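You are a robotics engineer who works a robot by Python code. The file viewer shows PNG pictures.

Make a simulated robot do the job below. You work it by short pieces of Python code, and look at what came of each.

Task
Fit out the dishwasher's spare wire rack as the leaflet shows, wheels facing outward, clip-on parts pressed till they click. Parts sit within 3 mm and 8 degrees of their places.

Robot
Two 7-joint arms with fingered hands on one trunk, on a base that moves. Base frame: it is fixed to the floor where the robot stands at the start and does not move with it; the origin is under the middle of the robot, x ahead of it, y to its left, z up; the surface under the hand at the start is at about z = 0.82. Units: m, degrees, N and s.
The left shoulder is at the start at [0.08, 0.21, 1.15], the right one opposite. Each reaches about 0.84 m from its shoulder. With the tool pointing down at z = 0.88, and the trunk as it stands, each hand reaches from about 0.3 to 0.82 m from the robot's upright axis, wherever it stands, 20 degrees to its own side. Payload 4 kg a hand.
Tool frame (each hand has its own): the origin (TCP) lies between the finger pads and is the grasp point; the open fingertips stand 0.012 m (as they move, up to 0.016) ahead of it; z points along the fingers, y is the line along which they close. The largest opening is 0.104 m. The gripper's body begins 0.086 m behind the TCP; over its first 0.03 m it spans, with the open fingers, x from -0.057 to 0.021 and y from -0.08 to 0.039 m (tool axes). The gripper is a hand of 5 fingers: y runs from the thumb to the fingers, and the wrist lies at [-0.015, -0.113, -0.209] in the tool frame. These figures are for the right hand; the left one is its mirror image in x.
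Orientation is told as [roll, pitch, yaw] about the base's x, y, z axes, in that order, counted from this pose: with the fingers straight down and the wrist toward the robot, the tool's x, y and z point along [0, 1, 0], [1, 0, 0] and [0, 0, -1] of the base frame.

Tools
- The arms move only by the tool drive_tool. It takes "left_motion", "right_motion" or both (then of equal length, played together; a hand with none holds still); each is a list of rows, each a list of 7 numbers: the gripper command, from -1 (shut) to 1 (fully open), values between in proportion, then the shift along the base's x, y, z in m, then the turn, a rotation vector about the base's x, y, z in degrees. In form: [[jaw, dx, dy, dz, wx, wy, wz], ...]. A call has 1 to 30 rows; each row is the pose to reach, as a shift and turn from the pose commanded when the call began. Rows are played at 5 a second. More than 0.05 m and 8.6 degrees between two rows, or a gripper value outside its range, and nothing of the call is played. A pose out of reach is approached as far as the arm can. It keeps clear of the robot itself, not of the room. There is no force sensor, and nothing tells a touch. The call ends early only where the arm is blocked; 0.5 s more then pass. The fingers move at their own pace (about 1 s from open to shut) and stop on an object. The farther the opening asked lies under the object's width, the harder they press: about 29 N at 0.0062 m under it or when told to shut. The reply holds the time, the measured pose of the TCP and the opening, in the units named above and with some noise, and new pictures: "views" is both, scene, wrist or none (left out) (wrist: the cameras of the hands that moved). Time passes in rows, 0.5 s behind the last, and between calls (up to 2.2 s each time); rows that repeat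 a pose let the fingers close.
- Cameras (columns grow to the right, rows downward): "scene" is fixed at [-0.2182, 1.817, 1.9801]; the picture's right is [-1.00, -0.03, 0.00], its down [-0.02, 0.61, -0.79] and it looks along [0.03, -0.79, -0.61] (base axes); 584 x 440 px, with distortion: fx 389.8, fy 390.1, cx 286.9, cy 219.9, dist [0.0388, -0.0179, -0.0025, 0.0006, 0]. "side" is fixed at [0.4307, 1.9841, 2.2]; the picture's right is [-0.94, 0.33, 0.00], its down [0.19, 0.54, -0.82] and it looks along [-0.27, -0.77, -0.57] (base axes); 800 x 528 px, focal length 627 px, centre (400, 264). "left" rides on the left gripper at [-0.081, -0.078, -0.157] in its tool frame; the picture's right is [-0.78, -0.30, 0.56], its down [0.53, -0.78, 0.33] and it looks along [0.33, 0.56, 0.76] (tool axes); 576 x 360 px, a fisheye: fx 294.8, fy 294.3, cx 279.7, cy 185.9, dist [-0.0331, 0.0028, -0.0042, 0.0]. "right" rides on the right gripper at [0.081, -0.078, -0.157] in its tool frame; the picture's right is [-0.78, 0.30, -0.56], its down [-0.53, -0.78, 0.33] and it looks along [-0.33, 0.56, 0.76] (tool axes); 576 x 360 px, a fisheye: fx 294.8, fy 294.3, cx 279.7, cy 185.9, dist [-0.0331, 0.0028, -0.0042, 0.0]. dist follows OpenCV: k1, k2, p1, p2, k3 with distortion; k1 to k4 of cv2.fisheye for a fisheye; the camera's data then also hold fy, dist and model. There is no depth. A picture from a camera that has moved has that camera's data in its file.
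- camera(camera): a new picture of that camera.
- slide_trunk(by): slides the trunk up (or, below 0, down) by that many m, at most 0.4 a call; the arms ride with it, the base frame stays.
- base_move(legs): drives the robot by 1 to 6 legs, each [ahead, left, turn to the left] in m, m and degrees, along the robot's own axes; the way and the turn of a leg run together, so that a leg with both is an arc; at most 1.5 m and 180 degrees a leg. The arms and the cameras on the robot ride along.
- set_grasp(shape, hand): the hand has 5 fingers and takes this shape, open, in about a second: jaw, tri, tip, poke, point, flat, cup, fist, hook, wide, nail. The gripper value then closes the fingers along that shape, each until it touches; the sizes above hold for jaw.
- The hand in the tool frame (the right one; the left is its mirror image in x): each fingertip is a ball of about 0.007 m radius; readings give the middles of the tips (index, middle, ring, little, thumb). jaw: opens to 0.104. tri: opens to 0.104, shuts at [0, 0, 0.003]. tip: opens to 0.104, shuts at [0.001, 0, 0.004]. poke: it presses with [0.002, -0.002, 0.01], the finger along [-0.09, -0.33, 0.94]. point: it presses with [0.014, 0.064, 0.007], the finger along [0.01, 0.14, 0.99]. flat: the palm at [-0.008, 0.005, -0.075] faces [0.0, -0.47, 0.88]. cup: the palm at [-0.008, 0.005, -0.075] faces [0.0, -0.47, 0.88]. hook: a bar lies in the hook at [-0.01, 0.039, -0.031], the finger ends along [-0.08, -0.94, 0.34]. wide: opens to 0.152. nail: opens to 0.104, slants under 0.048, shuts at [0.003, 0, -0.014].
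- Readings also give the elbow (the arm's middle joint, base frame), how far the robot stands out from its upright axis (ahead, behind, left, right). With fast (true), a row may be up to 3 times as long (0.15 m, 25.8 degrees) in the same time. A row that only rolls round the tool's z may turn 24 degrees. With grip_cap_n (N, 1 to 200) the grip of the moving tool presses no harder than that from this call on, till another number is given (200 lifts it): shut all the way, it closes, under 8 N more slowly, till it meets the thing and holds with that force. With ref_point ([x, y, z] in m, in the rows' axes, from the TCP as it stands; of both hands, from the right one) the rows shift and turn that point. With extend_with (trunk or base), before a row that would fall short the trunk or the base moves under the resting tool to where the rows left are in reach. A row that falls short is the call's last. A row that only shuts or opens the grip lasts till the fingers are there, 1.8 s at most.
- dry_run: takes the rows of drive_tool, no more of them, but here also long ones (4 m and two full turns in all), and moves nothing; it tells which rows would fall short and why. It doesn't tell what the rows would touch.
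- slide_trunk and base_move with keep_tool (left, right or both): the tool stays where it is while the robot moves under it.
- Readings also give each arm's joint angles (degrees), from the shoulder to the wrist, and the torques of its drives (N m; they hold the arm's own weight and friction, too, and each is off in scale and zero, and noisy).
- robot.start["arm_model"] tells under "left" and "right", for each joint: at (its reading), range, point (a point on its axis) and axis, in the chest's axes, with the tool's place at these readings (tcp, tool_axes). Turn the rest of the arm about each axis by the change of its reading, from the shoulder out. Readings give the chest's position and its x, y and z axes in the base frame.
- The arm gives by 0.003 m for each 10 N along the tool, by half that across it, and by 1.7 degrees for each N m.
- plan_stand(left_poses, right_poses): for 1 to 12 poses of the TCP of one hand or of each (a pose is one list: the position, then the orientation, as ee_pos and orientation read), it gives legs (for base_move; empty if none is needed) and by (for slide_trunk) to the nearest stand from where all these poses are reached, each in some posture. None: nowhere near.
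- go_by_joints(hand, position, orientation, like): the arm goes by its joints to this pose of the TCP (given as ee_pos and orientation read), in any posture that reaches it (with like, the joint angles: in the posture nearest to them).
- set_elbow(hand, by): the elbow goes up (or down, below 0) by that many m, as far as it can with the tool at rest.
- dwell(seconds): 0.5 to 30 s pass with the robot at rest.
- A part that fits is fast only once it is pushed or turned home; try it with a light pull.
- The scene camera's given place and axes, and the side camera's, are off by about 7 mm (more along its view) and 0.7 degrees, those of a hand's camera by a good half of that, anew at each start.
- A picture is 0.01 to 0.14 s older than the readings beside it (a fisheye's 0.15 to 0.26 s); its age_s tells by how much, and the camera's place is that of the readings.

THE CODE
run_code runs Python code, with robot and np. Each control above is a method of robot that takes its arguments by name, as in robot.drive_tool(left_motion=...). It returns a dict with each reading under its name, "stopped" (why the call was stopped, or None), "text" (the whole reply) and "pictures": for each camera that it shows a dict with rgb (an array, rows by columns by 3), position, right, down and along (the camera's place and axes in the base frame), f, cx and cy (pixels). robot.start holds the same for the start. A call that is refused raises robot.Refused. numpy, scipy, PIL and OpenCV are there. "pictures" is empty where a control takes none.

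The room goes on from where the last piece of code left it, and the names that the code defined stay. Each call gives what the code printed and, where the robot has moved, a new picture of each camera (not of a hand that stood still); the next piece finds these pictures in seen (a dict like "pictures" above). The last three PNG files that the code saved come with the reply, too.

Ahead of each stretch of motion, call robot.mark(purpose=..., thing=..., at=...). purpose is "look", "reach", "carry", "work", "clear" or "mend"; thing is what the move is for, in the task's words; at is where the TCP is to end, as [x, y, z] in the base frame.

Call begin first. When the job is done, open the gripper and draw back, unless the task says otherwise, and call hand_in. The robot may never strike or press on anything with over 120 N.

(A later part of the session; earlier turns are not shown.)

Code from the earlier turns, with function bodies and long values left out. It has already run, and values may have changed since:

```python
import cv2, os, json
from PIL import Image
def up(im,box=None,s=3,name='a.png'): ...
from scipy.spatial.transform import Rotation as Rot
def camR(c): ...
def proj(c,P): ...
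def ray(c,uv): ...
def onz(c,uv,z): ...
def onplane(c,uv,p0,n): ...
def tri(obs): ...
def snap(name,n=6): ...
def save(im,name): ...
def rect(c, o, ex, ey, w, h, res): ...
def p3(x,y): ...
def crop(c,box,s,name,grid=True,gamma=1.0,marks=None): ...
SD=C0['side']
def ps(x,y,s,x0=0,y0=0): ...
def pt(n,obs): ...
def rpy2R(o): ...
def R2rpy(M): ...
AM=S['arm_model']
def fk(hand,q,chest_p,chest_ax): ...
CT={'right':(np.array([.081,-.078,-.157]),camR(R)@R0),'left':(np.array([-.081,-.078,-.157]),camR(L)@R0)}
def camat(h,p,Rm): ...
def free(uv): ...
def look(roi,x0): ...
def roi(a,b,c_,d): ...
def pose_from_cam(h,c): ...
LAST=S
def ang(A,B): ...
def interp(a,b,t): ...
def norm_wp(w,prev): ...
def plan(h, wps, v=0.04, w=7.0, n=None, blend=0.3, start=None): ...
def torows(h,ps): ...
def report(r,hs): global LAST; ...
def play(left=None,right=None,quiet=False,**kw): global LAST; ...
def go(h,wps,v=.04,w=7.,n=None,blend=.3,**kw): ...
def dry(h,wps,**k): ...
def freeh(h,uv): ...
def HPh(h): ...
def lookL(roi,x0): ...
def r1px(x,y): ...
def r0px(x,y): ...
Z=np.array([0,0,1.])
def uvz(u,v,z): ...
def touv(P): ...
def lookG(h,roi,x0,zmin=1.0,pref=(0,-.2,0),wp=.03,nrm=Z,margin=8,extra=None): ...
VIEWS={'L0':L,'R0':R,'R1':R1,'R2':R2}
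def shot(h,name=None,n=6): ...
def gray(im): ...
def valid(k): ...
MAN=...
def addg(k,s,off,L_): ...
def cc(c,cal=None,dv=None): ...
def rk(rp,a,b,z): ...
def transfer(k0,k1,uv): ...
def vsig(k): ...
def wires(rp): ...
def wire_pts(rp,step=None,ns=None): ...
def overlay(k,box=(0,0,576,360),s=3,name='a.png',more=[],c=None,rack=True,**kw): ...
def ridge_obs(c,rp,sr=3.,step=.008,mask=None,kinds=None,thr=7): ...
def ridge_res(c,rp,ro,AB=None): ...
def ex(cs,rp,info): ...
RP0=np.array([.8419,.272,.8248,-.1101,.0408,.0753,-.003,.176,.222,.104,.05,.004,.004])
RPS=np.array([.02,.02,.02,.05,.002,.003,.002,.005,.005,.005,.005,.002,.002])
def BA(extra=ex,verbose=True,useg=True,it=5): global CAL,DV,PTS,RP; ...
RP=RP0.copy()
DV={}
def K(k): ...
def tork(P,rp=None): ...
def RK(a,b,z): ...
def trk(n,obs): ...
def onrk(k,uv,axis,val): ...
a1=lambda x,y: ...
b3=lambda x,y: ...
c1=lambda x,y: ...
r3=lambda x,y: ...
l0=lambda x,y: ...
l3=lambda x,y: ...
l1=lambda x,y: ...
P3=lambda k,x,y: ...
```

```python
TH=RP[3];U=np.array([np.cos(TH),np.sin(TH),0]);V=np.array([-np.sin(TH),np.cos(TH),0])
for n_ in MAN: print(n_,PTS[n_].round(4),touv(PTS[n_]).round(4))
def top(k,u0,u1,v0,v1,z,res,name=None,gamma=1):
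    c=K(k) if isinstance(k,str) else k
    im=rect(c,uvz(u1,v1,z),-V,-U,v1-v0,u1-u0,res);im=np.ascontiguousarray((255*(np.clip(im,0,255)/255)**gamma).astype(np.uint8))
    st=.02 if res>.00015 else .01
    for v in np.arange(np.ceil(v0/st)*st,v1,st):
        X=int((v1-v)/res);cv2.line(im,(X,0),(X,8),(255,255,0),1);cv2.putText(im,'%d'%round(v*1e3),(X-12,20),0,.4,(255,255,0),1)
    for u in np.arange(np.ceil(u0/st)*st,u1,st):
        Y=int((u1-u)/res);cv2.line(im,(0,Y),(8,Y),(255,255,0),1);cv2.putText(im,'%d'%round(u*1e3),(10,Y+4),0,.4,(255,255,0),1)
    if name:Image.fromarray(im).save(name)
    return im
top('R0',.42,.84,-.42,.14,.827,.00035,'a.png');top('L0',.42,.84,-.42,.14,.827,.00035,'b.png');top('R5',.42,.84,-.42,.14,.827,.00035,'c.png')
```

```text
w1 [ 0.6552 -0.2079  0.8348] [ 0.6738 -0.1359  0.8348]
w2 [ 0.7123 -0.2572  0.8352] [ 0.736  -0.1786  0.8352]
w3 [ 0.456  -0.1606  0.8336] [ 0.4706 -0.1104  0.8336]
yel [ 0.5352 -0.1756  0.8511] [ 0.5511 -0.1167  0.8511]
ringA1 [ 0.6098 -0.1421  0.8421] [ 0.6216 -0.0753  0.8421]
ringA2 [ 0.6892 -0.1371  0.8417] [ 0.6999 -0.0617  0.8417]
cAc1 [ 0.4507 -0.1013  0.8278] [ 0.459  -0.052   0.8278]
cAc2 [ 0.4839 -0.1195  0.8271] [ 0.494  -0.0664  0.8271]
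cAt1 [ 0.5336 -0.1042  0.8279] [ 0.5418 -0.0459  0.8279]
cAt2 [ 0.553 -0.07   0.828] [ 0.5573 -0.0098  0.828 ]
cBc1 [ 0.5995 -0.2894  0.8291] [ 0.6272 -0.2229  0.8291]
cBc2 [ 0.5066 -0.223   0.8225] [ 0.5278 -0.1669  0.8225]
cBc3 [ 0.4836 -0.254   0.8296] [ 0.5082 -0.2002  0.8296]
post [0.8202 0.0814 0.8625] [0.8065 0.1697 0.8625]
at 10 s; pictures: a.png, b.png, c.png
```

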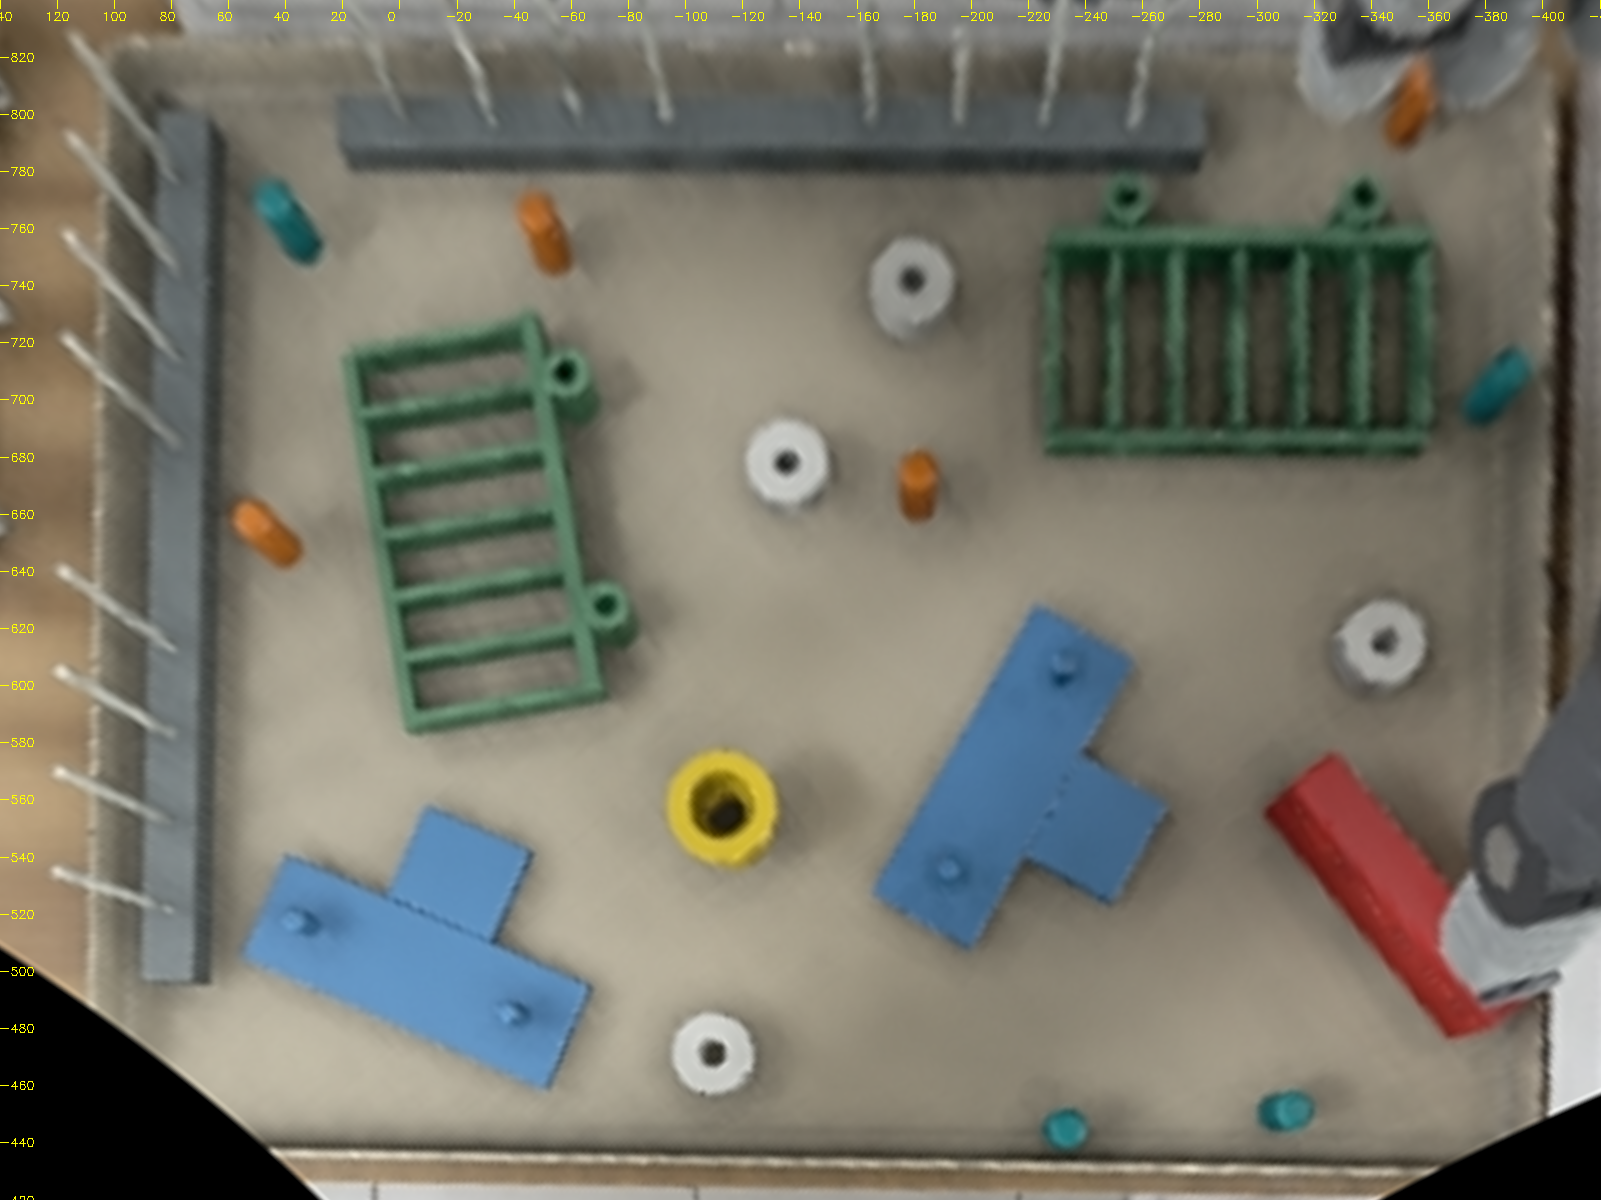

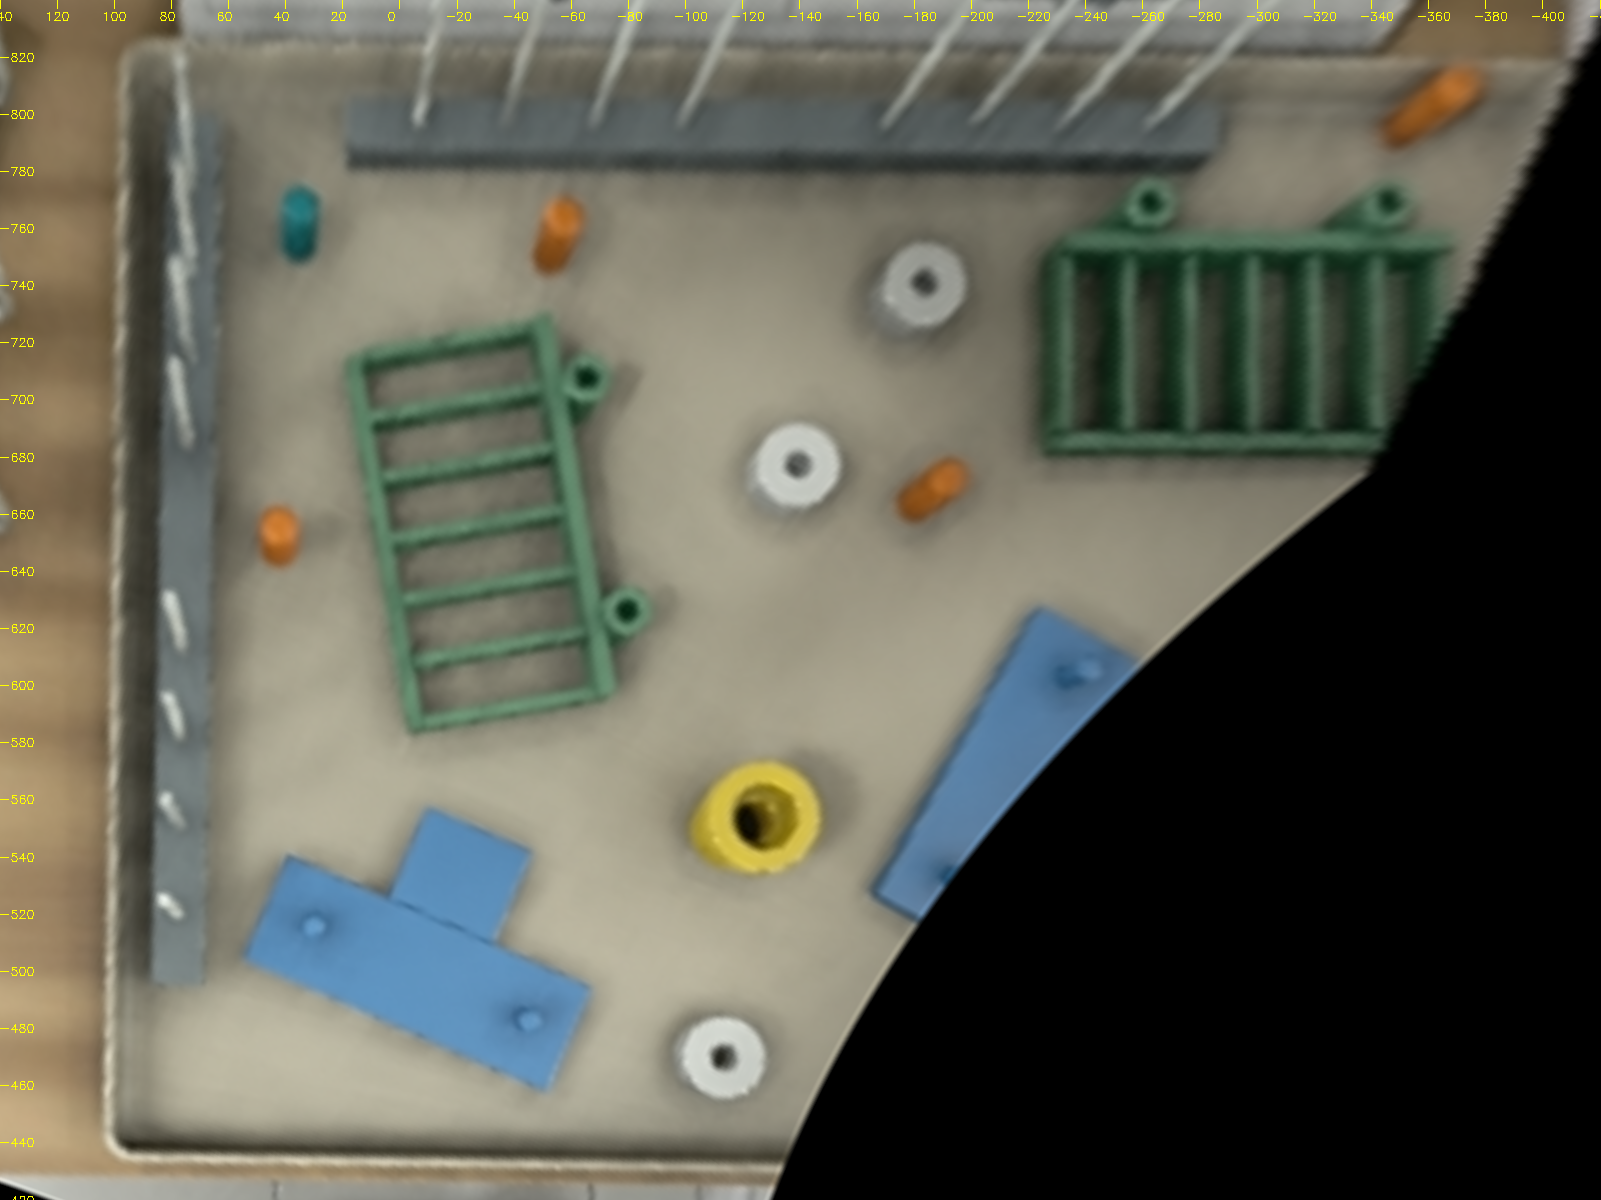

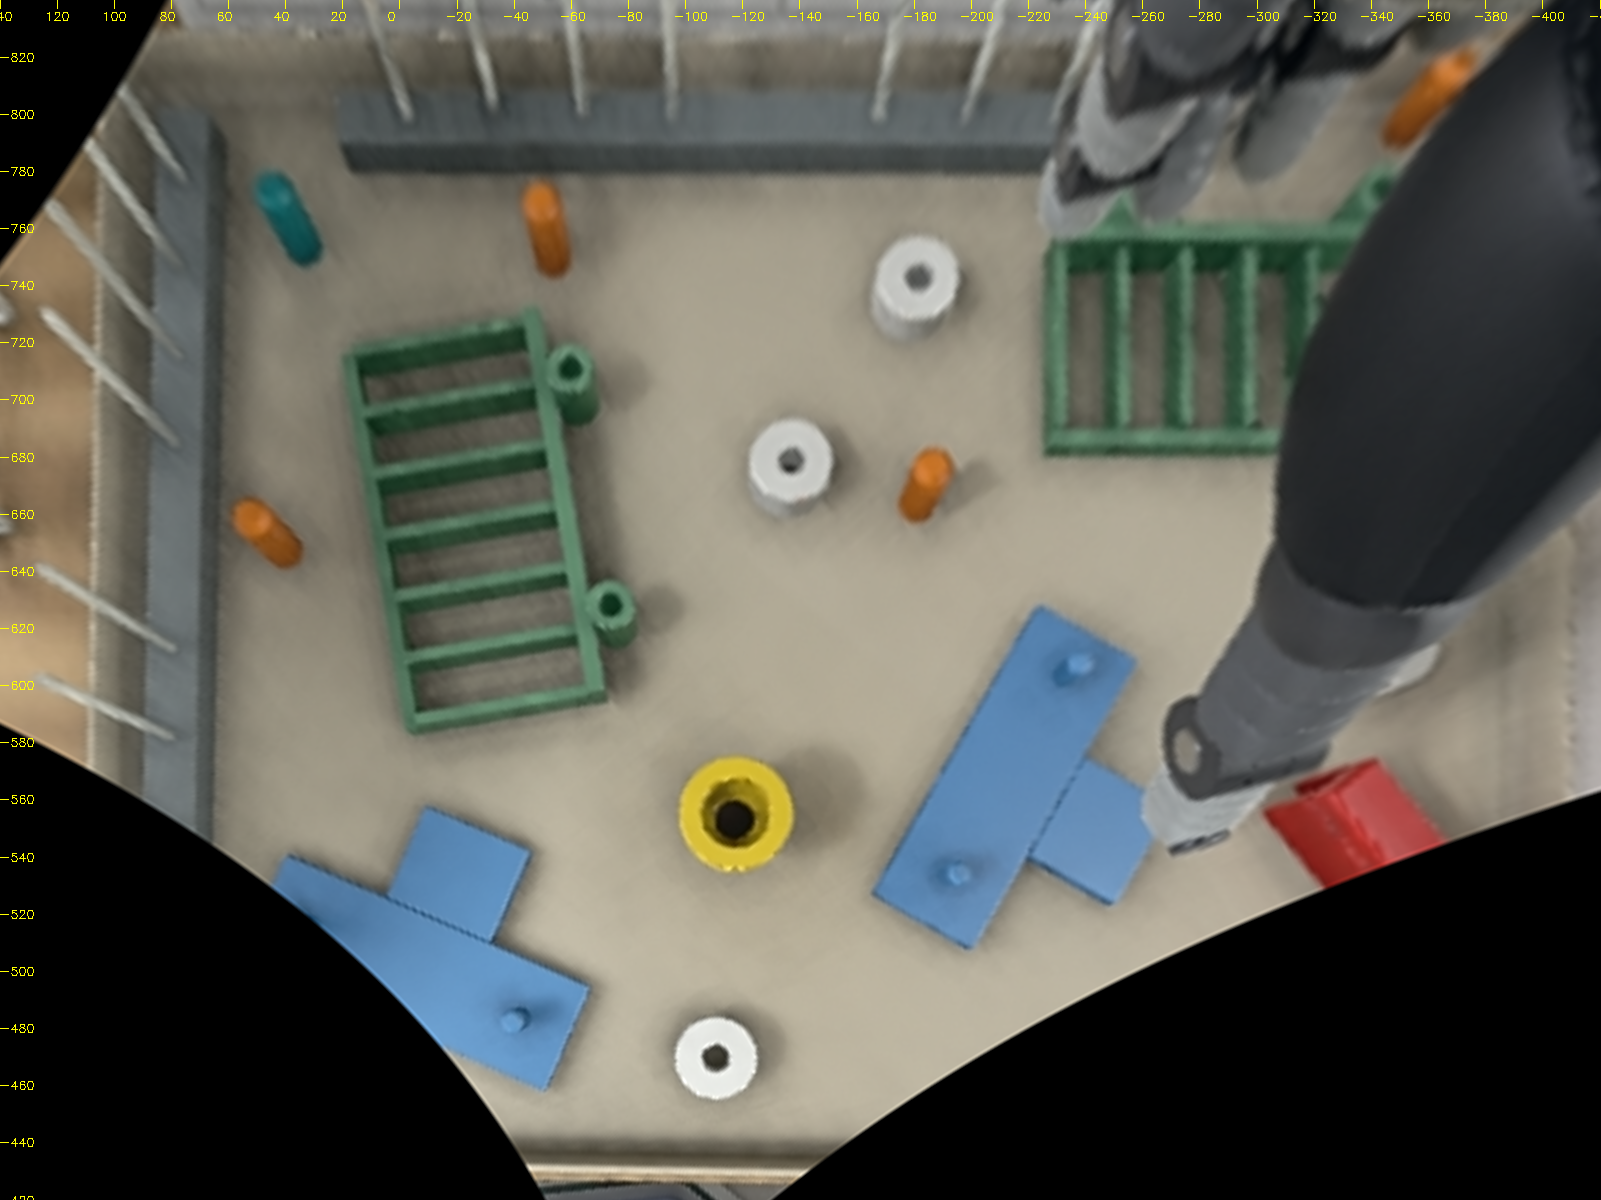

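```python
def skew(a): return np.array([[0,-a[2],a[1]],[a[2],0,-a[0]],[-a[1],a[0],0]])
KIN={}
for h in('left','right'):
    a=AM[h];ax=np.array(a['axis']);ax/=np.linalg.norm(ax,axis=1,keepdims=True)
    KIN[h]=dict(ax=ax,p=np.array(a['point']),at=np.radians(a['at']),rg=np.radians(a['range']),K=[skew(x) for x in ax],K2=[skew(x)@skew(x) for x in ax],tcp=np.array(a['tcp']),T=Rot.from_matrix(np.array(a['tool_axes']).T).as_matrix())
def fkc(h,q):
    k=KIN[h];Rm=np.eye(3);t=np.zeros(3);P=np.empty((7,3));AX=np.empty((7,3));d=q-k['at'];s=np.sin(d);c=1-np.cos(d)
    for i in range(7):
        P[i]=Rm@k['p'][i]+t;AX[i]=Rm@k['ax'][i];Rm=Rm@(np.eye(3)+s[i]*k['K'][i]+c[i]*k['K2'][i]);t=P[i]-Rm@k['p'][i]
    return Rm@k['tcp']+t,Rm@k['T'],P,AX
def chest(st):  # st: x,y,heading deg,z
    return np.array([st[0]+.0035,st[1],st[3]]),Rot.from_euler('z',st[2],degrees=True).as_matrix()
def logR(M):
    v=np.array([M[2,1]-M[1,2],M[0,2]-M[2,0],M[1,0]-M[0,1]])/2;s=np.linalg.norm(v);c=(np.trace(M)-1)/2
    return v*(np.arctan2(s,c)/s) if s>1e-9 else v
def ik(h,p,Rm,q0,st,it=60,center=0.):
    cp,C=chest(st);p=C.T@(np.asarray(p)-cp);Rm=C.T@Rm;q=np.radians(q0).copy();rg=KIN[h]['rg'];mid=rg.mean(1);hr=(rg[:,1]-rg[:,0])/2
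    for i in range(it):
        t,T,P,AX=fkc(h,q);e=np.r_[p-t,.3*logR(Rm@T.T)]
        if np.linalg.norm(e)<2e-4 and(center==0 or i>it*.6):break
        J=np.vstack([np.cross(AX,t-P).T,.3*AX.T]);w=np.ones(7)
        for _ in range(2):
            Jw=J*w;Ji=Jw.T@np.linalg.inv(Jw@Jw.T+1e-4*np.eye(6));dq=w*(Ji@e)
            if center and i<it*.6: g=-center*((q-mid)/hr)**5;dq+=w*(g-Ji@(Jw@g))
            hit=((q<=rg[:,0]+1e-6)&(dq<0))|((q>=rg[:,1]-1e-6)&(dq>0))
            if not hit.any():break
            w[hit]=0
        dq*=min(1,.3/(np.abs(dq).max()+1e-9));q=np.clip(q+dq,rg[:,0],rg[:,1])
    t,T,P,AX=fkc(h,q);err=np.linalg.norm(np.r_[p-t,.3*logR(Rm@T.T)])
    return np.degrees(q),err,P@C.T+cp
def margin(h,q): rg=np.array(AM[h]['range']);return np.minimum(q-rg[:,0],rg[:,1]-q).min()
QN={'left':np.array([20,65,45,85,-30,-85,-20.]),'right':np.array([25,65,-50,85,30,-85,25.])}
def reach(h,p,Rm,st,q0=None,pr=True,name=''):
    q,err,P=ik(h,p,Rm,QN[h] if q0 is None else q0,st,100,.3)
    if pr: print(name,h,'err %.1f'%(err*1e3),'margin %.0f'%margin(h,q),q.round(0),'elbow',touv(P[3]).round(2),'wrist',touv(P[5]).round(2))
    return q,err,P
def stand(u,v,hd,z): p=uvz(u,v,0);return [p[0],p[1],np.degrees(TH)+hd,z]
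RT=Rot.from_euler('z',TH).as_matrix()
def ori(*o): return RT@rpy2R(o)          # orientation relative to the table
def frame(y,z):
    z=np.asarray(z,float);z=z/np.linalg.norm(z);y=np.asarray(y,float);y=y-z*(y@z);y/=np.linalg.norm(y);return np.array([np.cross(y,z),y,z]).T
print(touv(RP[:3]),LAST['left_joint angles'],LAST['right_joint angles'])
D=.16;uc,vc=touv(RP[:3])[:2];uc-=D
for st in [stand(.05,.15,0,1.3),stand(.05,.15,-15,1.3),stand(.13,.15,-20,1.27)]:
    print('--',np.round(st,3))
    reach('left',uvz(uc+D-.176,vc,.925),ori(0,0,0),st,name='grab')
    reach('left',uvz(uc-.176,vc,.925),ori(0,0,0),st,name='pulled')
    reach('left',uvz(uc-.185,vc,.96),ori(0,0,0),st,name='near car')
    reach('left',uvz(uc+.185,vc,.92),ori(0,0,0),st,name='far car')
    reach('left',uvz(uc+.21,vc+.04,.907),ori(0,0,-90),st,name='far wheel')
    reach('left',uvz(uc+.21,vc-.04,.907),ori(-20,0,0)@np.eye(3)@Rot.from_euler('z',90,degrees=True).as_matrix(),st,name='far wheel2')
    reach('right',uvz(.49,-.04,.838),ori(0,0,0),st,name='pickA')
    reach('right',uvz(.6,-.23,.838),ori(0,0,0),st,name='pickB')
    reach('right',uvz(.736,-.18,.835),ori(0,0,0),st,name='w2')
    for nm,y in(('y=+v',V),('y=-z',-Z),('y=+z',Z),('diag',V-Z)):
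        reach('right',uvz(uc-.21,vc+.04,.907),frame(y,U),st,name='near wheel '+nm)
```

```text
[0.80739607 0.35289836 0.8272047 ] [3.0, 72.5, 7.8, 47.6, -31.7, -75.8, 7.1] [45.8, 65.8, -60.1, 95.9, 41.0, -90.5, 28.5]
-- [ 0.066  0.144 -6.208  1.3  ]
grab left err 0.0 margin 45 [-31.  32.  47.  83. -12. -70. -18.] elbow [0.25 0.27 1.04] wrist [0.52 0.37 1.13]
pulled left err 0.0 margin 31 [-43.  -6.  42. 116.   2. -75.   3.] elbow [0.09 0.38 1.  ] wrist [0.36 0.37 1.13]
near car left err 0.0 margin 25 [-43.  -3.  44. 122.   2. -83.   1.] elbow [0.1  0.37 1.  ] wrist [0.35 0.37 1.17]
far car left err 12.2 margin 0 [  0.  72.  32.   2. -31. -36.  -2.] elbow [0.41 0.35 1.19] wrist [0.7  0.37 1.13]
far wheel left err 141.6 margin 0 [  10.   74.   30.    2.    7.  -70. -110.] elbow [0.41 0.4  1.2 ] wrist [0.7  0.47 1.15]
far wheel2 left err 150.0 margin 0 [   9.   71.   36.    2.   20.  -72. -113.] elbow [0.41 0.39 1.19] wrist [0.69 0.45 1.12]
pickA right err 0.0 margin 47 [ 47.  -9. -42. 100.  -2. -57.  -7.] elbow [ 0.08 -0.02  1.01] wrist [ 0.38 -0.06  1.05]
pickB right err 0.0 margin 52 [ 55.  29. -45.  68.  31. -54. -18.] elbow [ 0.19 -0.18  1.03] wrist [ 0.49 -0.25  1.05]
w2 right err 0.0 margin 26 [ 27.  53. -48.  28.  44. -38.  -9.] elbow [ 0.33 -0.18  1.11] wrist [ 0.62 -0.2   1.04]
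near wheel y=+v right err 0.0 margin 52 [-35.  26. -71.  54. -79. -58.  29.] elbow [ 0.25 -0.    1.03] wrist [0.23 0.28 0.92]
near wheel y=-z right err 0.0 margin 32 [-56.  53. -78.  39.   4. -83. -69.] elbow [0.28 0.13 1.12] wrist [0.23 0.41 1.02]
near wheel y=+z right err 60.3 margin 0 [ -77.   41.  -56.    2.  -69. -103.  136.] elbow [0.19 0.12 1.07] wrist [0.21 0.33 0.85]
near wheel diag right err 0.0 margin 50 [-39.  35. -70.  61. -34. -65. -35.] elbow [0.27 0.03 1.05] wrist [0.23 0.32 1.  ]
-- [  0.066   0.144 -21.208   1.3  ]
grab left err 0.0 margin 41 [-21.  24.  54.  95.  -7. -74. -22.] elbow [0.26 0.26 1.02] wrist [0.52 0.37 1.13]
pulled left err 0.0 margin 22 [-28. -22.  42. 125.  10. -70.   8.] elbow [0.08 0.41 1.03] wrist [0.36 0.37 1.13]
near car left err 0.0 margin 16 [-33. -22.  48. 131.  12. -78.   8.] elbow [0.09 0.42 1.03] wrist [0.35 0.37 1.17]
far car left err 0.0 margin 31 [  7.  59.  41.  33. -24. -50. -17.] elbow [0.43 0.29 1.13] wrist [0.72 0.37 1.13]
far wheel left err 106.7 margin 0 [  28.   74.   32.    2.    4.  -75. -112.] elbow [0.46 0.39 1.2 ] wrist [0.74 0.47 1.14]
far wheel2 left err 115.2 margin 0 [  27.   70.   38.    2.   18.  -77. -114.] elbow [0.46 0.38 1.18] wrist [0.74 0.46 1.11]
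pickA right err 0.0 margin 57 [ 37.  10. -63.  90.   1. -58.  13.] elbow [ 0.09 -0.11  1.  ] wrist [ 0.38 -0.06  1.05]
pickB right err 0.0 margin 53 [ 33.  41. -55.  55.  38. -46.  -8.] elbow [ 0.19 -0.22  1.07] wrist [ 0.49 -0.25  1.05]
w2 right err 17.2 margin 0 [ -2.  64. -41.   2.  55. -29. -22.] elbow [ 0.33 -0.14  1.16] wrist [ 0.6  -0.19  1.05]
near wheel y=+v right err 0.0 margin 43 [-50.  34. -72.  45. -76. -54.  35.] elbow [0.22 0.01 1.05] wrist [0.23 0.28 0.92]
near wheel y=-z right err 0.0 margin 5 [-102.   61.   92.   26.   39.   49.   96.] elbow [0.07 0.19 1.15] wrist [0.23 0.41 1.02]
near wheel y=+z right err 74.7 margin 0 [-85.  43. -59.   2. -70. -97. 137.] elbow [0.16 0.11 1.07] wrist [0.21 0.32 0.86]
near wheel diag right err 0.0 margin 50 [-53.  41. -72.  52. -29. -57. -34.] elbow [0.24 0.03 1.07] wrist [0.23 0.32 1.  ]
-- [  0.145   0.135 -26.208   1.27 ]
grab left err 0.0 margin 30 [-25.   4.  58. 117.   5. -83. -13.] elbow [0.27 0.3  0.97] wrist [0.52 0.37 1.13]
pulled left err 0.0 margin 6 [ 19. -39.  17. 141.  18. -66. -11.] elbow [0.07 0.32 1.05] wrist [0.36 0.37 1.13]
near car left err 0.6 margin 0 [ 17. -38.  23. 147.  21. -74. -10.] elbow [0.08 0.33 1.04] wrist [0.35 0.37 1.17]
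far car left err 0.0 margin 47 [ -2.  46.  51.  71. -18. -68. -28.] elbow [0.46 0.23 1.05] wrist [0.72 0.37 1.13]
far wheel left err 32.8 margin 0 [  37.   75.   29.    2.    6.  -86. -112.] elbow [0.55 0.4  1.18] wrist [0.83 0.49 1.13]
far wheel2 left err 40.8 margin 0 [  35.   71.   35.    2.   19.  -89. -114.] elbow [0.55 0.38 1.16] wrist [0.82 0.48 1.08]
pickA right err 0.0 margin 34 [  61.   33. -113.  106.    6.  -62.   43.] elbow [ 0.14 -0.24  1.02] wrist [ 0.38 -0.06  1.05]
pickB right err 0.0 margin 58 [ 43.  33. -59.  75.  33. -57.  -9.] elbow [ 0.19 -0.22  1.01] wrist [ 0.49 -0.25  1.05]
w2 right err 0.0 margin 37 [ 11.  53. -53.  39.  40. -43.  -1.] elbow [ 0.32 -0.2   1.08] wrist [ 0.62 -0.2   1.04]
near wheel y=+v right err 0.0 margin 51 [-56.  28. -69.  59. -74. -58.  22.] elbow [ 0.25 -0.01  1.  ] wrist [0.23 0.28 0.92]
near wheel y=-z right err 20.2 margin 0 [-107.   76.  147.   30.  -26.   53.  112.] elbow [0.14 0.22 1.21] wrist [0.24 0.43 1.02]
near wheel y=+z right err 49.6 margin 0 [  80.  -43. -139.    2. -164. -102.  134.] elbow [0.16 0.12 1.04] wrist [0.22 0.33 0.84]
near wheel diag right err 0.0 margin 46 [-60.  39. -71.  63. -30. -69. -38.] elbow [0.29 0.03 1.03] wrist [0.23 0.32 1.  ]
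at 10 s; pictures: none, as the robot has not moved
```

```python
robot.mark(purpose='reach',thing='the wire rack (front rim)',at=RK(-.175,-.0025,.095).tolist())
r=robot.set_grasp(shape='tri',hand='left');print(r['left_fingertips'],r['left_grip_width'],r['time_s'])
r=robot.set_grasp(shape='tri',hand='right');print(r['right_fingertips'],r['right_grip_width'],r['time_s'])
report(r,['left','right'])
a=shot('left');b=shot('right')
crop(a,(140,100,360,360),5,'a.png',gamma=.7);crop(b,(200,100,420,360),5,'b.png',gamma=.7)
d=snap('side',4);crop(d,(70,200,210,340),8,'c.png',gamma=.7)
```

```text
[[-0.008, 0.0578, 0.0025], [0.0087, 0.0584, 0.0036], [0.0248, -0.0068, -0.0529], [0.0363, -0.0098, -0.0563], [0.0004, -0.0591, 0.001]] 0.1022 10.9
[[0.0082, 0.0581, 0.0032], [-0.0093, 0.0589, 0.0042], [-0.0249, -0.0076, -0.0496], [-0.0375, -0.0093, -0.0568], [-0.0006, -0.0587, 0.0017]] 0.1022 11.8
left t 11.8 pos [0.7288, 0.3625, 1.0217] [15.0, -10.0, 24.0] err mm [-1.2  2.5  1.7] deg [ 0.  0. -0.] w 0.1022 q [3.0, 72.5, 7.8, 47.6, -31.7, -75.8, 7.0]
right t 11.8 pos [0.5669, -0.2486, 0.9611] [-4.7, 0.2, 0.2] err mm [-3.1  1.4  1.1] deg [0.3 0.2 0.2] w 0.1022 q [45.8, 65.8, -60.1, 95.9, 41.0, -90.5, 28.5]
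shot L4
shot R6
at 12 s; pictures: scene, side, a.png, b.png, c.png
```

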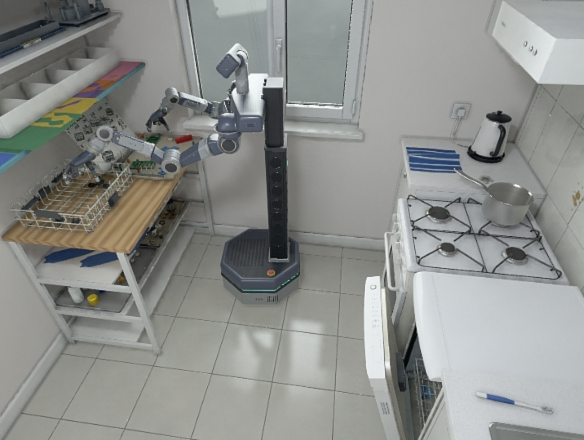

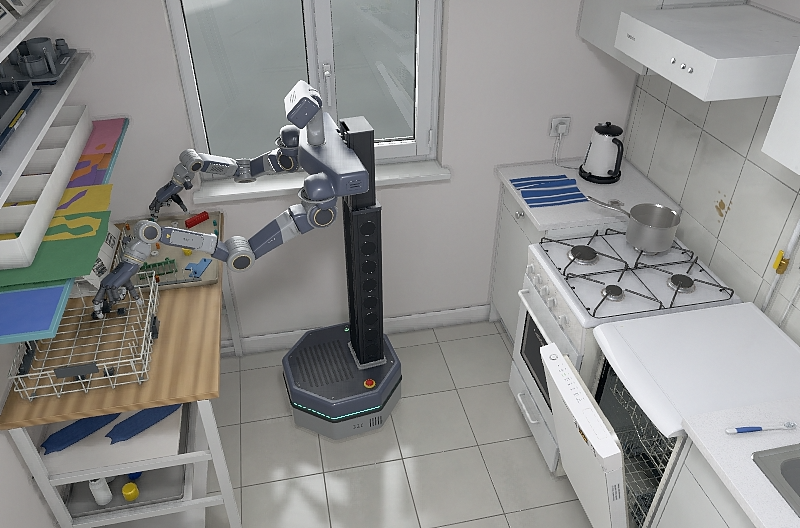

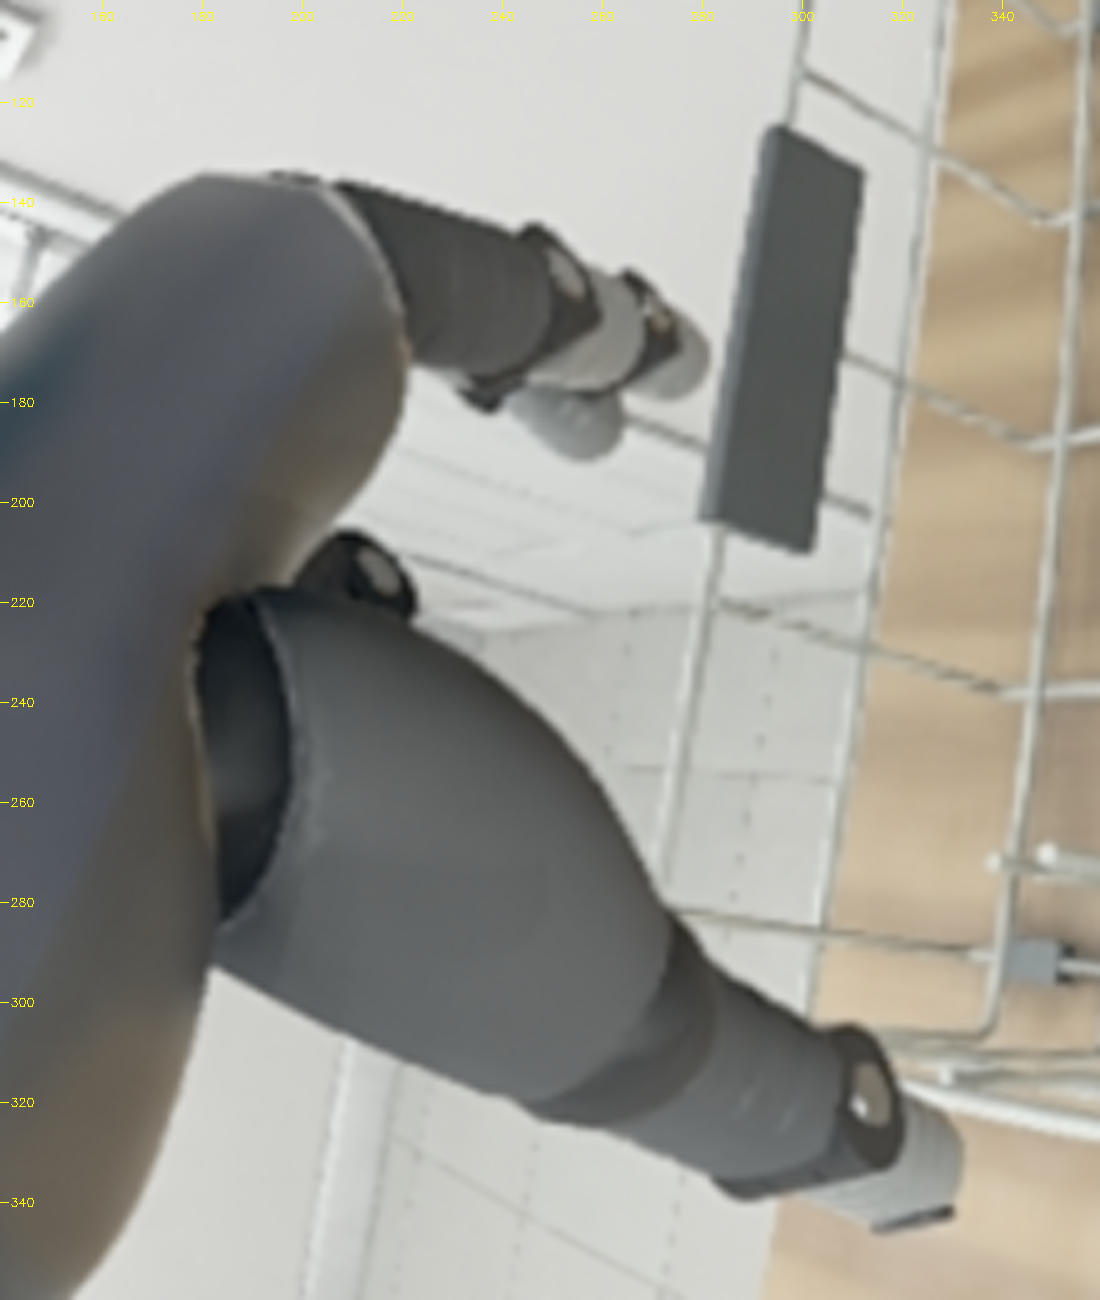

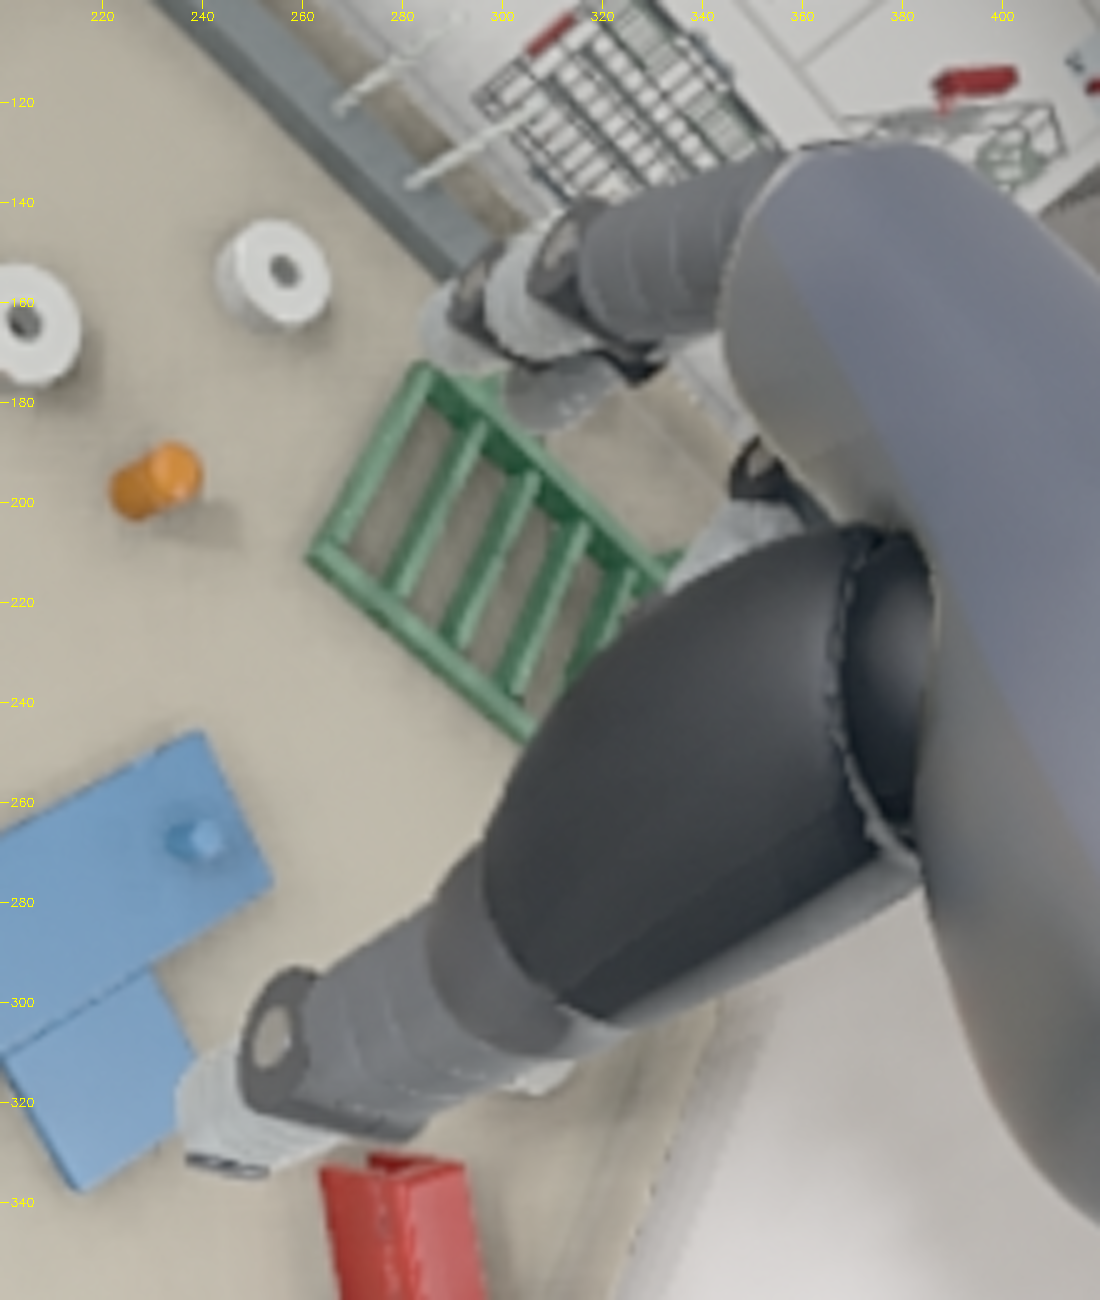

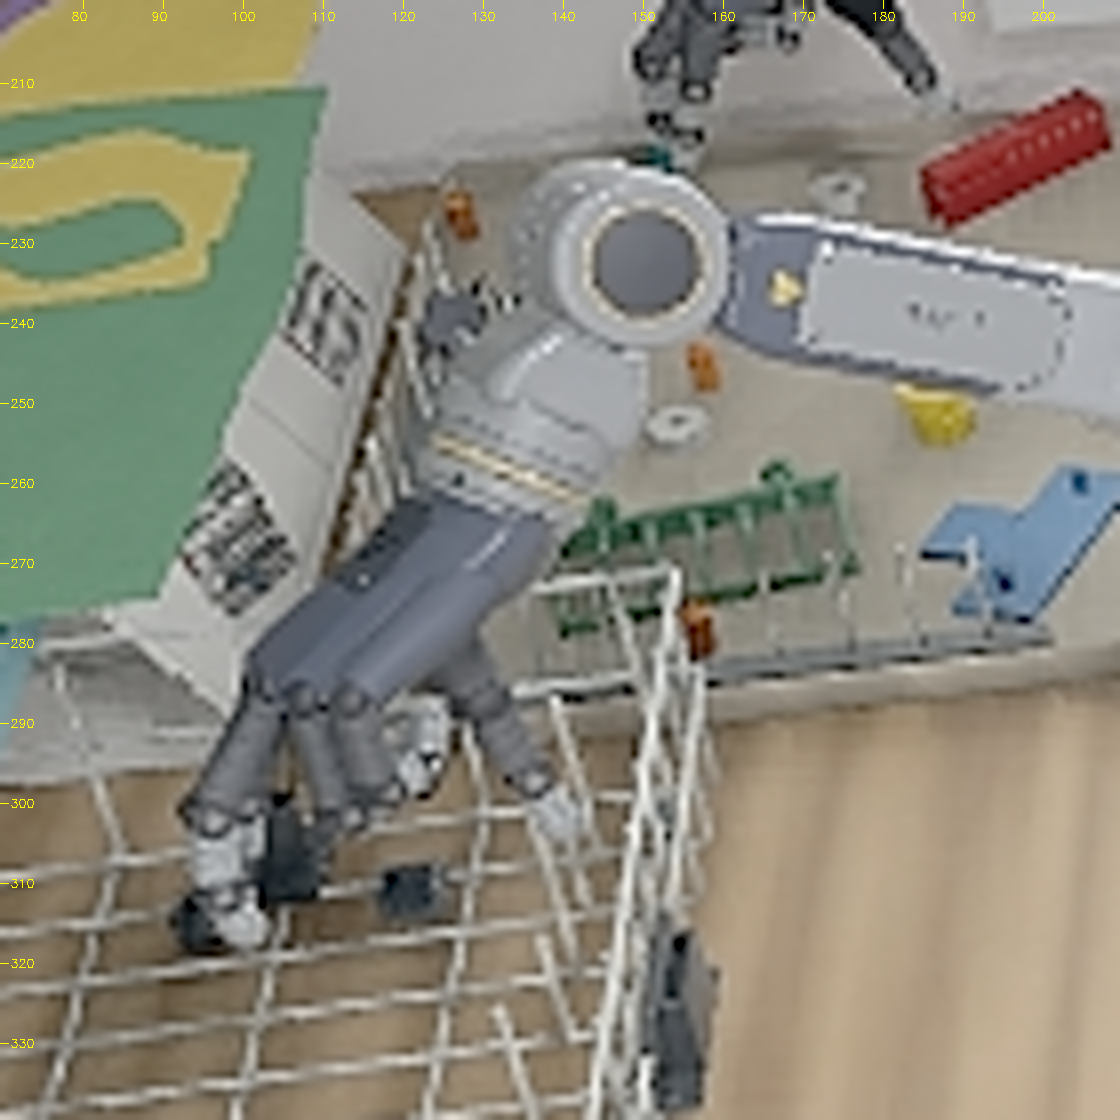

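```python
VIEWS['L4']['tips']=np.array(LAST['left_fingertips']);VIEWS['R6']['tips']=np.array(LAST['right_fingertips'])
def toolcam(c,cal=None):
    # the calibrated camera expressed in the tool frame
    if isinstance(c,str):c=VIEWS[c]
    o=dict(c);h=c['hand'];o['position']=CT[h][0].copy();o['right'],o['down'],o['along']=CT[h][1];return cc(o,cal)
def circ(P,r,n,N=40):
    n=np.asarray(n,float);n=n/np.linalg.norm(n);a=np.cross(n,[.31,.52,.8]);a/=np.linalg.norm(a);b=np.cross(n,a);t=np.linspace(0,2*np.pi,N)[:,None]
    return np.asarray(P)+r*(a*np.cos(t)+b*np.sin(t))
def ball(c,P,r): return circ(P,r,np.asarray(P)-c['position'])
ims=[]
for k,bx in(('L4',[(230,140,300,210),(280,290,350,360)]),('R6',[(270,130,340,200),(220,285,290,355)])):
    c=toolcam(k);print(k,c['position'].round(4))
    ims.append(np.hstack([crop(c,b,10,'a.png',gamma=.8,marks=[ball(c,p,.007) for p in VIEWS[k]['tips'][[0,1,4]]]) for b in bx]))
save(np.vstack(ims),'a.png')
```

```text
L4 [-0.0801 -0.0744 -0.1542]
R6 [ 0.0778 -0.0808 -0.1555]
at 12 s; pictures: a.png
```

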